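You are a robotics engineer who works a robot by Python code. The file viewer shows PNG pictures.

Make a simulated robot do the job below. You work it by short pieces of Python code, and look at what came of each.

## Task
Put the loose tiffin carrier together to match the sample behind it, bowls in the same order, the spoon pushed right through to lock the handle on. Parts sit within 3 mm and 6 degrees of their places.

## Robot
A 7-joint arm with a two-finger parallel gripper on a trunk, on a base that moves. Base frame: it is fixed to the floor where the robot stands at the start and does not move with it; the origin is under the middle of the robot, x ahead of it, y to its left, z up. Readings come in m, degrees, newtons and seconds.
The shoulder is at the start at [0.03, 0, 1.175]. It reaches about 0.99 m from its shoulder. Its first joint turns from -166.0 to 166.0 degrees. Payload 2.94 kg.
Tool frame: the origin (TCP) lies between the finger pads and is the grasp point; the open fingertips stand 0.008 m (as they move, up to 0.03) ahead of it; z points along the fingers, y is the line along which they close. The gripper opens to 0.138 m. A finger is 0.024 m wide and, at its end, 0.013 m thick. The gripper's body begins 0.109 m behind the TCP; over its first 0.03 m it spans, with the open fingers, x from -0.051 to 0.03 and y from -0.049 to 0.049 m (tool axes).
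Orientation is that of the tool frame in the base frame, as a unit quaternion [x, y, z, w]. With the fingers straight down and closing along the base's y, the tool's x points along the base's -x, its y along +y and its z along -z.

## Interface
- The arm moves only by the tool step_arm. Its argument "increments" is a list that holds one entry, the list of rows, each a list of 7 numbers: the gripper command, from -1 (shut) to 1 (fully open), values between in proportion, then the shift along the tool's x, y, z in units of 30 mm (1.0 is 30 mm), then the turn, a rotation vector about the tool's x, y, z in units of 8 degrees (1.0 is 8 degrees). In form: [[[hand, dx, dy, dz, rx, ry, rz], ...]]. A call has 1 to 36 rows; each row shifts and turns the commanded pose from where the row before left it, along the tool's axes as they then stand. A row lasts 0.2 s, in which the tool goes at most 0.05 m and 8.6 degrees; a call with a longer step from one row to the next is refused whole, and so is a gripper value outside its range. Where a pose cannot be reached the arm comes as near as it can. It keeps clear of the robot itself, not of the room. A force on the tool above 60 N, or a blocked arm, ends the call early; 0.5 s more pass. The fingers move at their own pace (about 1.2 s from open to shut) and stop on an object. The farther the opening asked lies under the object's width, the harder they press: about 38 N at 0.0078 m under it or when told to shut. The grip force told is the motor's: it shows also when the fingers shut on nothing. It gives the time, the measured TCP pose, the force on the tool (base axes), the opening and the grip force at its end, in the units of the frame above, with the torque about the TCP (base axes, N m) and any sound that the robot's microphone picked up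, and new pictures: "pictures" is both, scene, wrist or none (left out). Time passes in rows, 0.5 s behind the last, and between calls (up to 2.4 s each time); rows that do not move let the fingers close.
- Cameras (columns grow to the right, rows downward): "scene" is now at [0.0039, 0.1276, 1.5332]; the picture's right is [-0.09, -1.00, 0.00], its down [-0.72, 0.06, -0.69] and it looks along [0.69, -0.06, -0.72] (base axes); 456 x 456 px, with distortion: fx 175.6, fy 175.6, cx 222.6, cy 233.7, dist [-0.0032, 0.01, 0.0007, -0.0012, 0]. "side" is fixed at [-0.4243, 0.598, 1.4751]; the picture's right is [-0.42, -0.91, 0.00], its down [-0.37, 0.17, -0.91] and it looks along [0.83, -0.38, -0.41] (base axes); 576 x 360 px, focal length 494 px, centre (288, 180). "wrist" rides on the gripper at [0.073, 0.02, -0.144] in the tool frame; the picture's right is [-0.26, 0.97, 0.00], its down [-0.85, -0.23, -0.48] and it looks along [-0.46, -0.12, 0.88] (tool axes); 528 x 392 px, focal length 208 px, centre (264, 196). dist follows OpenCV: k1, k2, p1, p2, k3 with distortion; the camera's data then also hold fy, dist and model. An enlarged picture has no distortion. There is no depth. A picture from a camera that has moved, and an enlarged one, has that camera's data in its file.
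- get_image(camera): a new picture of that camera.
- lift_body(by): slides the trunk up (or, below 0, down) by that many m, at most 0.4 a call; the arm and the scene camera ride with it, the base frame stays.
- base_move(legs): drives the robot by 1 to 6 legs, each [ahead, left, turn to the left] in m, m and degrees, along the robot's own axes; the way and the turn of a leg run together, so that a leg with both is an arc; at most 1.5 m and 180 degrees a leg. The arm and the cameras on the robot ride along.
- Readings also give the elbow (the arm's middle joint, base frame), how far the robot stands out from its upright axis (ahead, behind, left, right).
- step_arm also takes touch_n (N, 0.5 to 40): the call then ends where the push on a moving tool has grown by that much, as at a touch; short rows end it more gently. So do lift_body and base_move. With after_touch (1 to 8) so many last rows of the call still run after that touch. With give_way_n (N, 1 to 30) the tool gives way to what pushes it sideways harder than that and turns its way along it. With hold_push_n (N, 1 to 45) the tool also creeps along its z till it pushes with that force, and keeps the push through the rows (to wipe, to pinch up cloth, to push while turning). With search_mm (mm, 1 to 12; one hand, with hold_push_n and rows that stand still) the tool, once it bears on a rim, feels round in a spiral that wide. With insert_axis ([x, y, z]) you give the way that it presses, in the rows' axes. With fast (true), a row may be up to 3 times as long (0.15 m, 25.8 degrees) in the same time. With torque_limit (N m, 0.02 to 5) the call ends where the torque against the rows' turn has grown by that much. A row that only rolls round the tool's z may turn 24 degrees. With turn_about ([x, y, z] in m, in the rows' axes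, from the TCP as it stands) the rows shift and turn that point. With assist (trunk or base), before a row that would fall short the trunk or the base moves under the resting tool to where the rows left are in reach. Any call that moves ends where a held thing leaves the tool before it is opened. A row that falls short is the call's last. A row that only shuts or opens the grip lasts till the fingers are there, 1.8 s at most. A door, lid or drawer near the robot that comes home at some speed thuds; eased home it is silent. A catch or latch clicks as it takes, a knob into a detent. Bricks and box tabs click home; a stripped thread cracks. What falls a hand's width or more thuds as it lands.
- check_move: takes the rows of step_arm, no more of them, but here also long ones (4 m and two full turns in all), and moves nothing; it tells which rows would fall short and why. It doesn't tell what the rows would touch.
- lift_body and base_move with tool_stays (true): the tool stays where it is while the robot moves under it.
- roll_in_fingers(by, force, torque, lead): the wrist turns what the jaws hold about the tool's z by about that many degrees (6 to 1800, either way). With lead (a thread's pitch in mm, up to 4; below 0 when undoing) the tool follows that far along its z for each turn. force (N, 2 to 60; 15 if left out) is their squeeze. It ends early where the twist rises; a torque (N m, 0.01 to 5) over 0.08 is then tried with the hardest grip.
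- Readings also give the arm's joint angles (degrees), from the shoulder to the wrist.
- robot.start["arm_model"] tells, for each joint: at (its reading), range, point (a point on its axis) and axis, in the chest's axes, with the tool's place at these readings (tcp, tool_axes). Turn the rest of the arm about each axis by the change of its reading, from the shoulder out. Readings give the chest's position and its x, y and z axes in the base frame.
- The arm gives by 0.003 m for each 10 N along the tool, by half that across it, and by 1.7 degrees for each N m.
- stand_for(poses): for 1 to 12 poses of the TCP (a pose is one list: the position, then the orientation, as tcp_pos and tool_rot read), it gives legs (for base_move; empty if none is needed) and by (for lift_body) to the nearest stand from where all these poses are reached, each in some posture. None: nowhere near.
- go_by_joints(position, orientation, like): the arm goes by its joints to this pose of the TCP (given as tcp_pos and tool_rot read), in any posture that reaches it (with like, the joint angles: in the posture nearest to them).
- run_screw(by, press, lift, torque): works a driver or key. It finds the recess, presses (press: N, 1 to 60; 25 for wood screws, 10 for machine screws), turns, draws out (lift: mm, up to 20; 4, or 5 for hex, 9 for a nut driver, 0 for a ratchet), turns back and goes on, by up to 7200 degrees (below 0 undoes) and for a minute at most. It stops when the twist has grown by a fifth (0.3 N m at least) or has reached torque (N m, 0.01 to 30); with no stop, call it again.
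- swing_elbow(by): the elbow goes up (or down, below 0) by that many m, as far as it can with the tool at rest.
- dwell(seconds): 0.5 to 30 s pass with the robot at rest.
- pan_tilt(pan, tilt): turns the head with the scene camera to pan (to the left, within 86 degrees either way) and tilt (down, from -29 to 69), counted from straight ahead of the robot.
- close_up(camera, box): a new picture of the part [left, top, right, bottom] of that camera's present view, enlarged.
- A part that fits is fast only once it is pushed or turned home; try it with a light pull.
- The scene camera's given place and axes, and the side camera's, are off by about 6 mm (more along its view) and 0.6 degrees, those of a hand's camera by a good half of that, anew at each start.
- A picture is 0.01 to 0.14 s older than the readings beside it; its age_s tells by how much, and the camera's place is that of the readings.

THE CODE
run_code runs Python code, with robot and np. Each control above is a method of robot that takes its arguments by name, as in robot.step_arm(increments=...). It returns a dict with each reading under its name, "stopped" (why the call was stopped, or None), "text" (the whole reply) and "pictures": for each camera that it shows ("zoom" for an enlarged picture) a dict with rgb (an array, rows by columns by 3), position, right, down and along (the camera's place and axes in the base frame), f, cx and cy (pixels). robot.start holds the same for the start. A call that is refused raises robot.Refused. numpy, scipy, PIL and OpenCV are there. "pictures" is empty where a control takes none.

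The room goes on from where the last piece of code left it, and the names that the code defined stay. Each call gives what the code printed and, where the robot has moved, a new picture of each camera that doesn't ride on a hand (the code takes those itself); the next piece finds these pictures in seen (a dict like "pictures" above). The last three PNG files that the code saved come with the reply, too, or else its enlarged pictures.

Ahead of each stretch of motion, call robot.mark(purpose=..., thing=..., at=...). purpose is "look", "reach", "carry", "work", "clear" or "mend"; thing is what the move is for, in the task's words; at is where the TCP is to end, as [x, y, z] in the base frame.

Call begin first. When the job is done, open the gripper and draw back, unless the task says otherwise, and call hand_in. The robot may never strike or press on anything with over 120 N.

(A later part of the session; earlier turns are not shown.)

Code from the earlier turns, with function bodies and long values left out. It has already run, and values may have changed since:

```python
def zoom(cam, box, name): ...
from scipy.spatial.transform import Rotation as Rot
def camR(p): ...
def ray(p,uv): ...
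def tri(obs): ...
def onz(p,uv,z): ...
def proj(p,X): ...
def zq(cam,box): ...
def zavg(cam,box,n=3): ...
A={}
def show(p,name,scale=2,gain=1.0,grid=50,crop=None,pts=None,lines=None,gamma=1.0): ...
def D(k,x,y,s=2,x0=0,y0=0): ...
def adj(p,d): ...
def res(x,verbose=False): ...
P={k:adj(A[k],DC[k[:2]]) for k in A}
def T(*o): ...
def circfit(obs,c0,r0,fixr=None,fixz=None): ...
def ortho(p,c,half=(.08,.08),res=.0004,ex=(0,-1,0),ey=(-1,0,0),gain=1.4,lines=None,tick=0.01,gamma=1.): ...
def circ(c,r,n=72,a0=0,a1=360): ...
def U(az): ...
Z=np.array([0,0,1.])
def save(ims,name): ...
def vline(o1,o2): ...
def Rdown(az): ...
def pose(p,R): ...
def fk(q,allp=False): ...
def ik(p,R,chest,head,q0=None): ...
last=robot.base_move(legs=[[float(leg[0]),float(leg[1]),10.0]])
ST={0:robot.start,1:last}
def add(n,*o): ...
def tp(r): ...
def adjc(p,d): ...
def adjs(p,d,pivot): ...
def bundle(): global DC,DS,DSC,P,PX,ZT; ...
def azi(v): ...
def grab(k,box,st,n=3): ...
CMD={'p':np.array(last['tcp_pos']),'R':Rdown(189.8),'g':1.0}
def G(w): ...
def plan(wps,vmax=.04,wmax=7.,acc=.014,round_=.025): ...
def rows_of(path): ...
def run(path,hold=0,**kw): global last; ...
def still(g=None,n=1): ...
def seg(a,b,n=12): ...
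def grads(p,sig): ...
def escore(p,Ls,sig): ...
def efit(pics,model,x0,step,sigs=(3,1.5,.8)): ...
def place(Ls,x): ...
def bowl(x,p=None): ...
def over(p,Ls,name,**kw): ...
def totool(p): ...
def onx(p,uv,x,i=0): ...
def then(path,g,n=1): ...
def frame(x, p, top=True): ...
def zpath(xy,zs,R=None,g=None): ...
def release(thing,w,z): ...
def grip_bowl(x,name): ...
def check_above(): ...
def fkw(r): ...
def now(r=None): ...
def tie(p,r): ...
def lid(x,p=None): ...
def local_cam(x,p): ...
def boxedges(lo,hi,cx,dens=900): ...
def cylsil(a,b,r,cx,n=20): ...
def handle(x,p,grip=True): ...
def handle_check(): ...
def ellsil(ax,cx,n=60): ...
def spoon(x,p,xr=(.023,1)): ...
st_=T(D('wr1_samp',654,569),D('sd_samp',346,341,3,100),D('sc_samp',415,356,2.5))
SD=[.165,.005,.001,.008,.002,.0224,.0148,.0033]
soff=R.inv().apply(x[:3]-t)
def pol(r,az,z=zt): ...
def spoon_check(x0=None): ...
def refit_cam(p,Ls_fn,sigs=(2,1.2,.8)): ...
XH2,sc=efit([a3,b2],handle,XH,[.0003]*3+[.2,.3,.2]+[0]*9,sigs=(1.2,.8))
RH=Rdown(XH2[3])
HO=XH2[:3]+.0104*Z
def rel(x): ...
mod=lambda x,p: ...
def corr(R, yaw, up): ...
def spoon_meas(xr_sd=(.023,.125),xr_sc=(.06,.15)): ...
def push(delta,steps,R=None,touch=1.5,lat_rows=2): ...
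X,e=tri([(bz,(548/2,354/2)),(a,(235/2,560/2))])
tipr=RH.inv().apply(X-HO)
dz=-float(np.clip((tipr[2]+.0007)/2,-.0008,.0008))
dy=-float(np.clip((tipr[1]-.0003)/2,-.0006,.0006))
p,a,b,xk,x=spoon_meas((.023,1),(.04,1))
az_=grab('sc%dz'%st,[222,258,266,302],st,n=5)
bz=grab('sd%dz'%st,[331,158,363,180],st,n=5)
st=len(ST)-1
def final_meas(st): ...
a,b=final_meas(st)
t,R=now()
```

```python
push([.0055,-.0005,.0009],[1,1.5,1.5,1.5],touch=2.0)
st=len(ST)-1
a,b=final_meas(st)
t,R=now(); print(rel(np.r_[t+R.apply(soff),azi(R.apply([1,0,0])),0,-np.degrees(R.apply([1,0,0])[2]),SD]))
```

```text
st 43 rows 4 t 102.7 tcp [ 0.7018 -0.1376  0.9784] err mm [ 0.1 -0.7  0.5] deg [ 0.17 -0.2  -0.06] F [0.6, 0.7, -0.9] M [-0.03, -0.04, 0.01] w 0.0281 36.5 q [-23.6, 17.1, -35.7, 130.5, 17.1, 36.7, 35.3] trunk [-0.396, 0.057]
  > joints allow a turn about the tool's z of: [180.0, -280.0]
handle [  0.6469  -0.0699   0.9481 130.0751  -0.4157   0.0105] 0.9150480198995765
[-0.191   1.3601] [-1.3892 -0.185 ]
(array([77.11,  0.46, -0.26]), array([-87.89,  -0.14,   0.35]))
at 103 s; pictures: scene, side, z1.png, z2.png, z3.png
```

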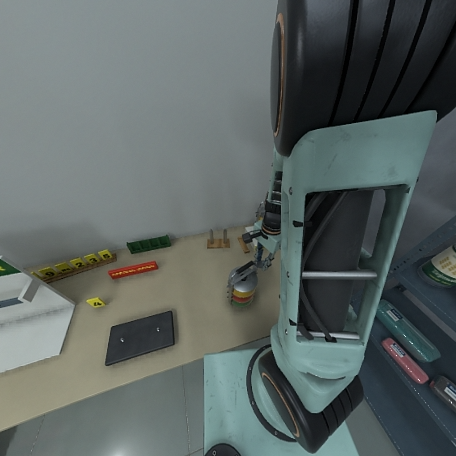

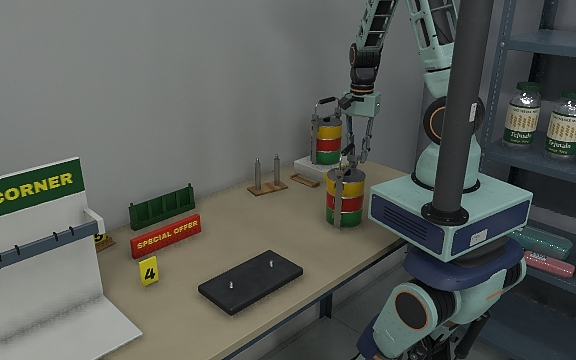

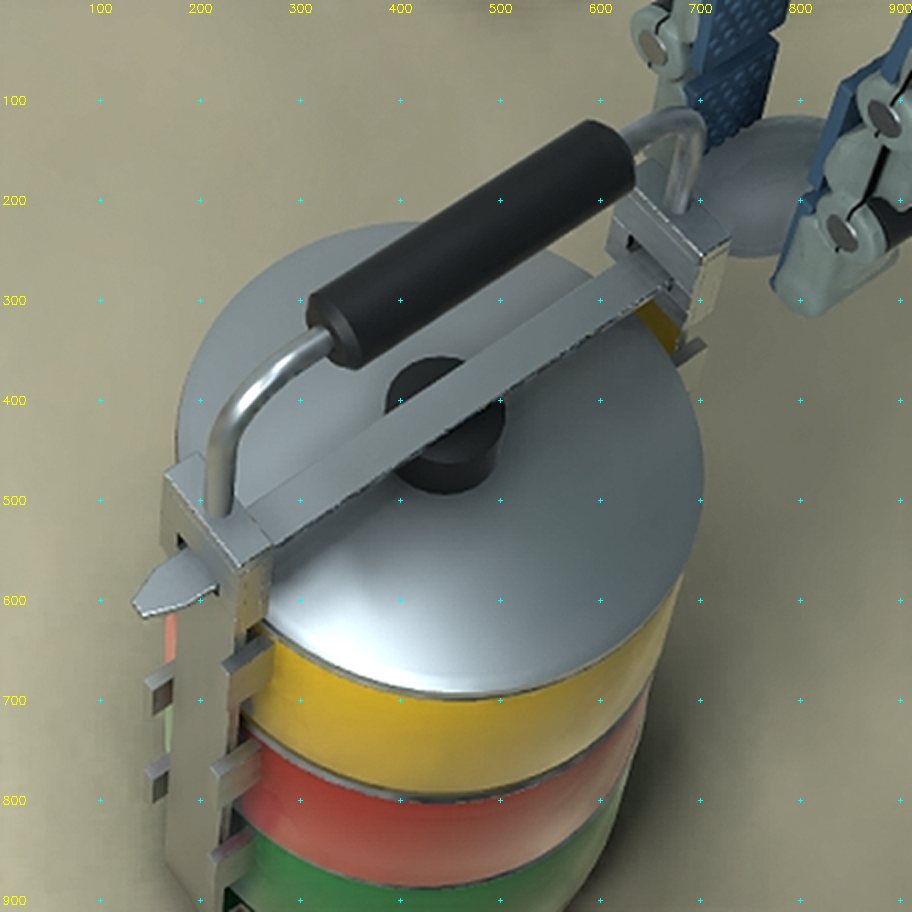

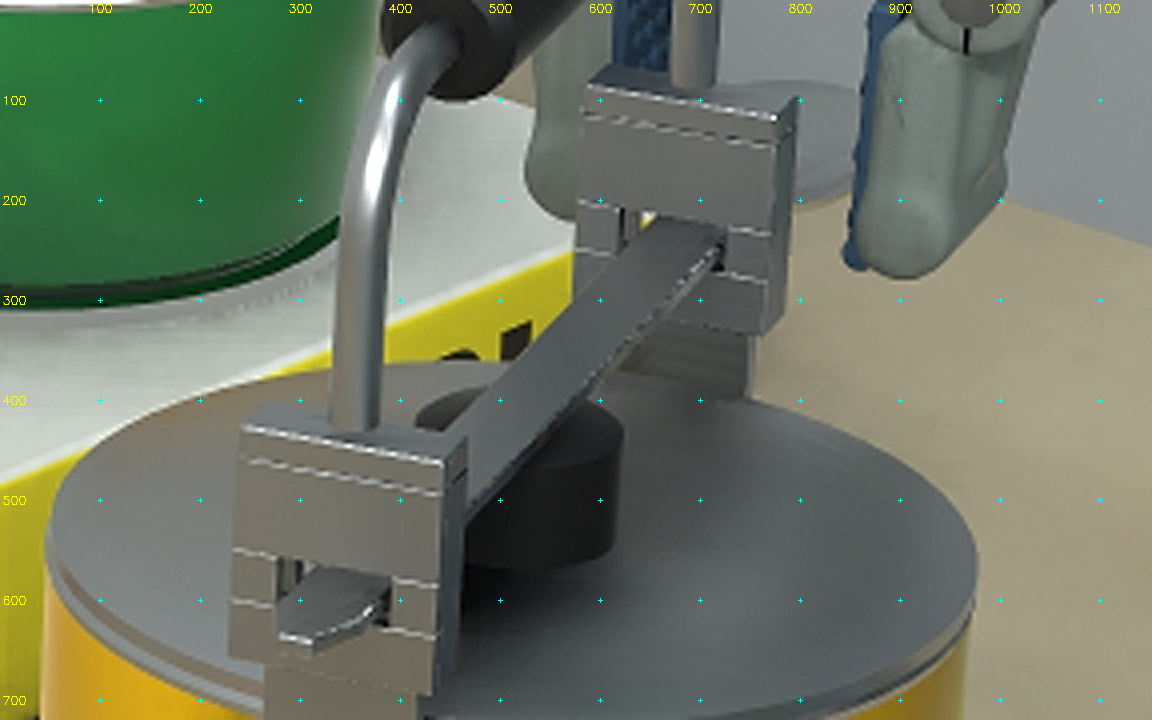

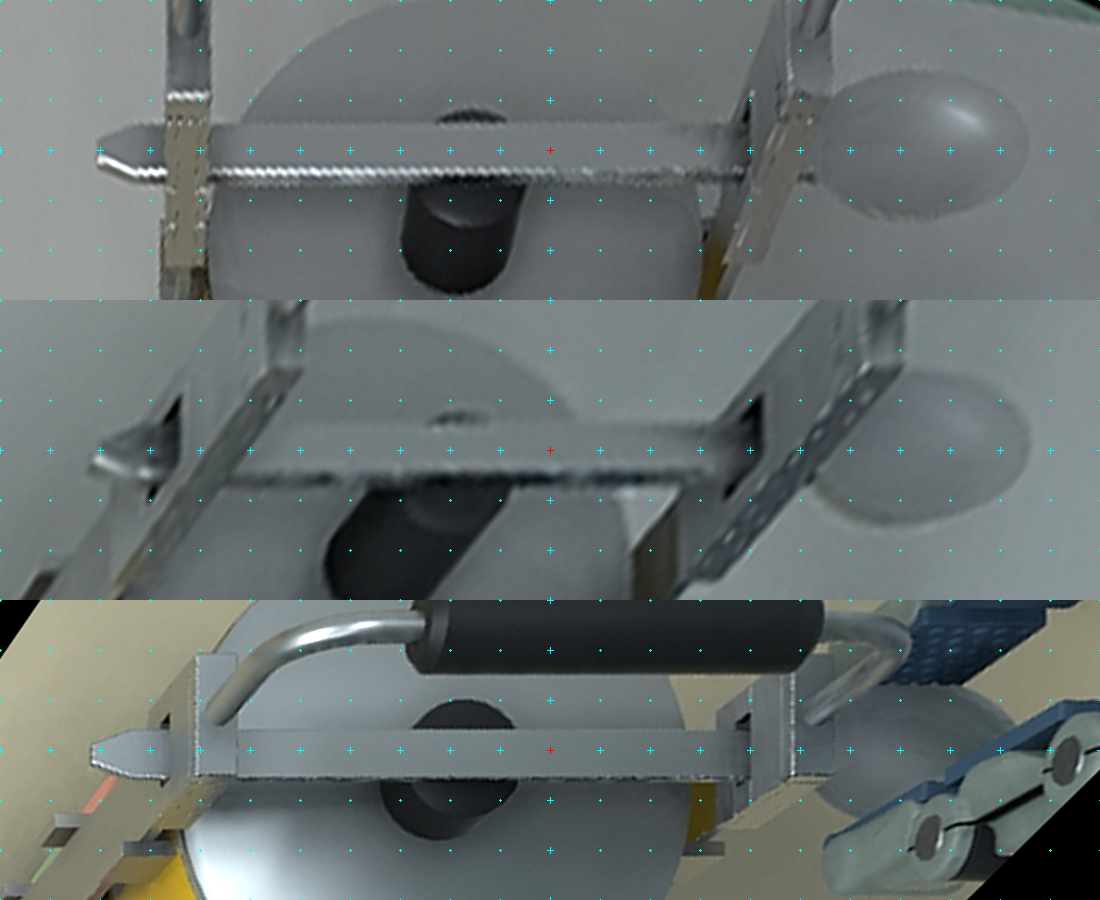

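```python
c=CMD['p'].copy(); end=c+.13*Z+.06*U(-50)
robot.mark(purpose='clear',thing='spoon',at=[float(v) for v in end])
CMD['g']=G(.055)
run(still()+plan([(c+.05*Z+.006*U(-50),None,None),(end,None,1.0)],acc=.01,round_=.015))
st=len(ST)-1
a,b=final_meas(st)
show(grab('sd_end',[270,90,400,235],st),'z2.png',gain=1.6,scale=3,crop=[130,0,450,360])
show(grab('wr_end',[130,0,400,200],st),'z1.png',gain=1.2)
```

```text
st 44 rows 9 t 105.4 tcp [ 0.7426 -0.1843  1.1094] err mm [ 2.4 -1.4  1.5] deg [0.27 0.01 0.05] F [0.2, -0.5, 0.0] M [0.04, -0.01, 0.0] w 0.1378 0.0 q [-22.2, 8.6, -41.2, 113.9, 7.0, 60.0, 37.7] trunk [-0.396, 0.057]
  > joints allow a turn about the tool's z of: [190.0, -210.0]
handle [  0.6466  -0.0697   0.9482 130.0882  -0.422   -0.0536] 0.9332885484870523
[0.104  1.2408] [-1.3845 -0.3207]
at 105 s; pictures: scene, side, z3.png, z2.png, z1.png
```

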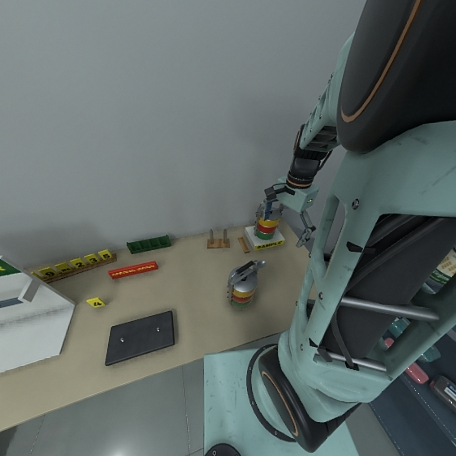

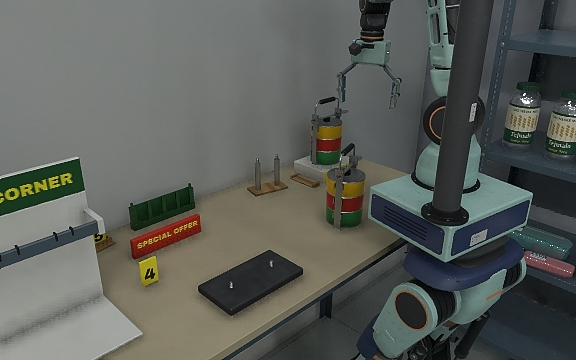

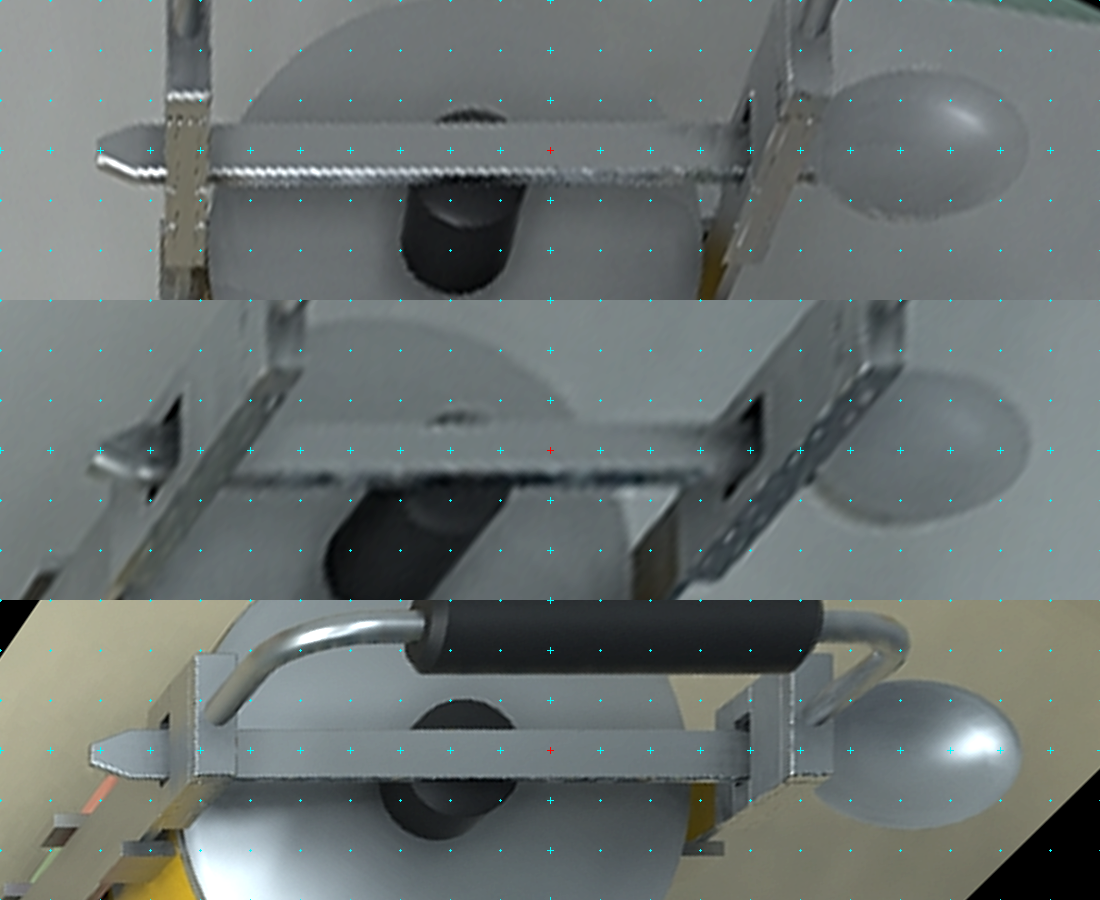

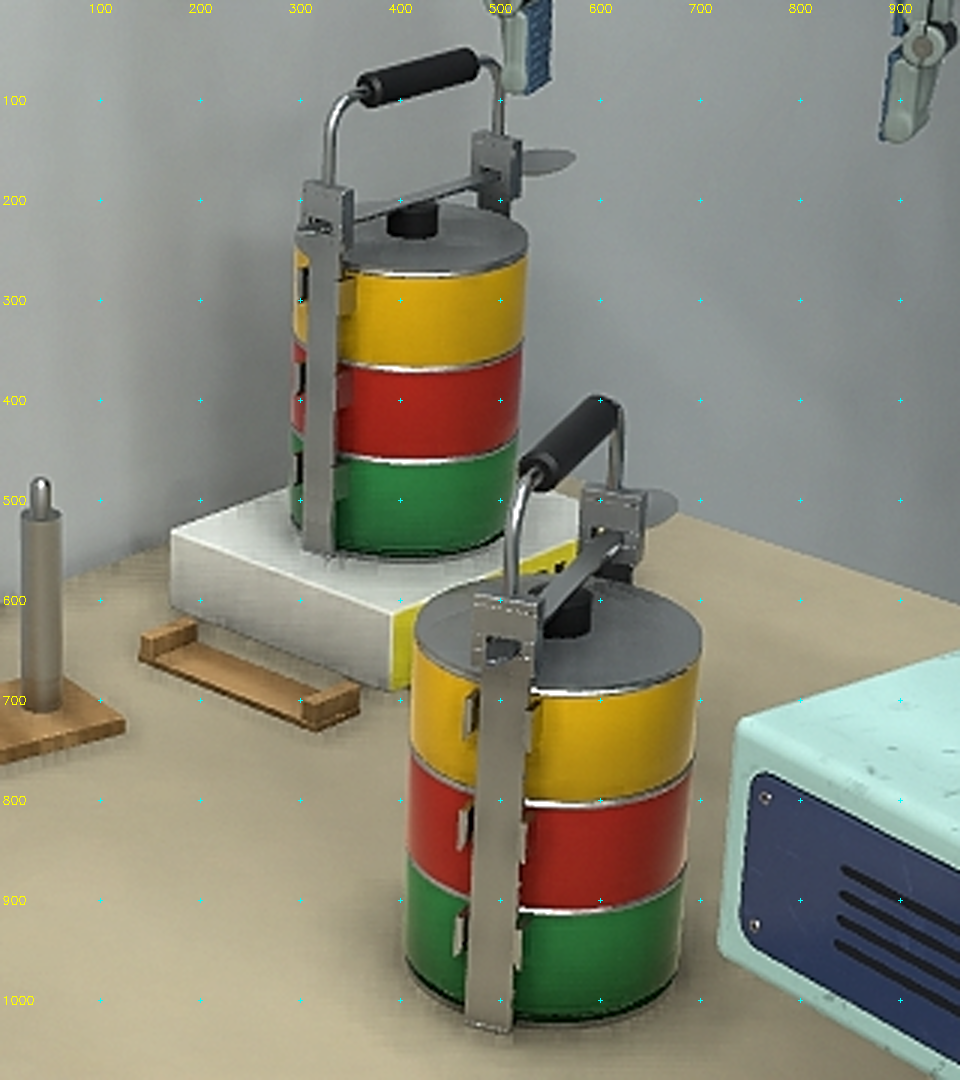

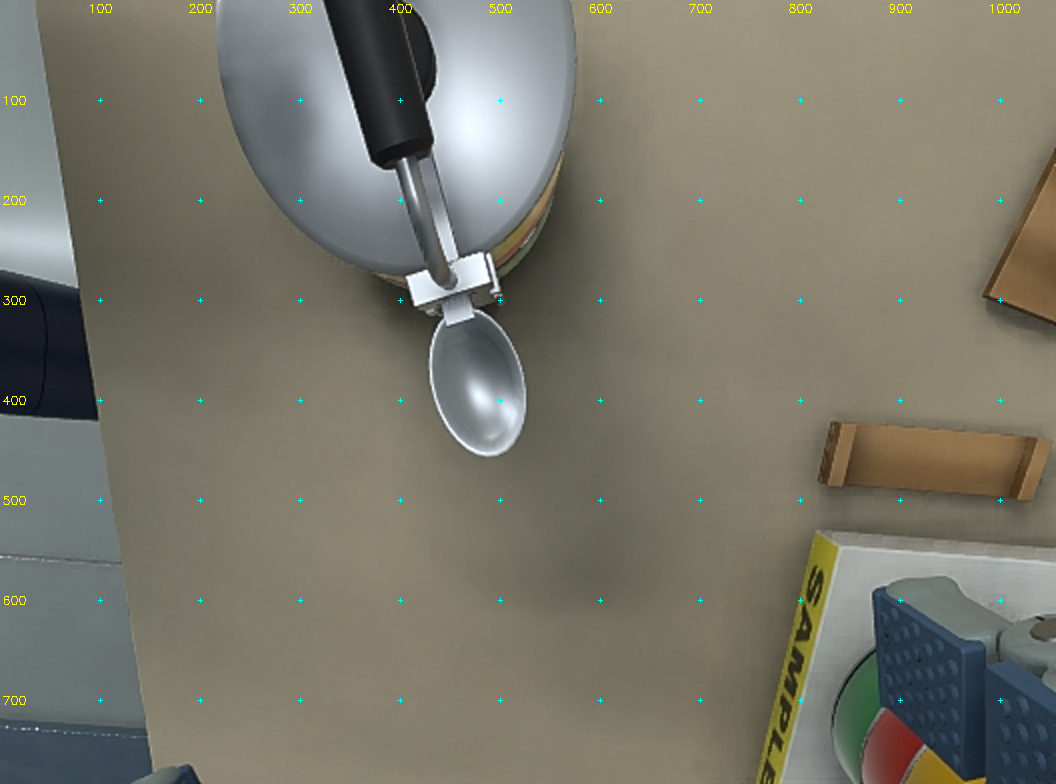

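```python
e=zavg('side',[130,185,320,320]); e2=zavg('side',[245,155,345,222])
save([[A['sd_left']['rgb'],e['rgb']],[A['sd_spoon']['rgb'],e2['rgb']]],'z1.png')
```

```text
at 105 s; pictures: z1.png
```

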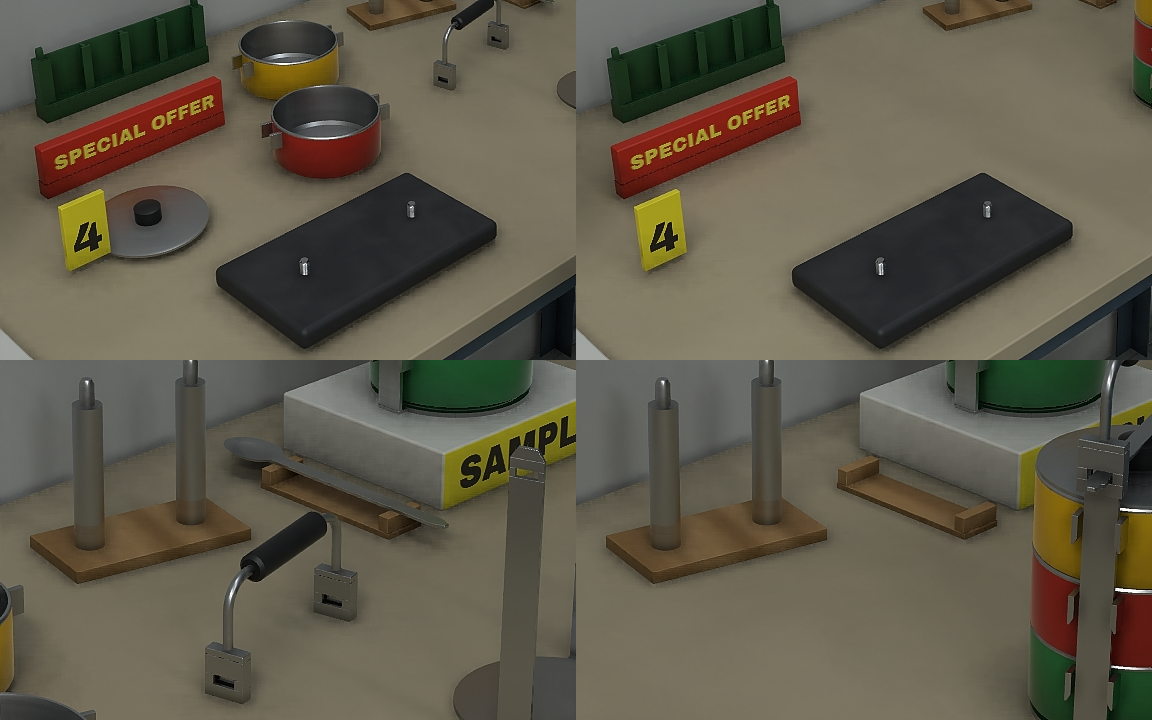

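Request:
hand_in()

```text
Handed in.
```

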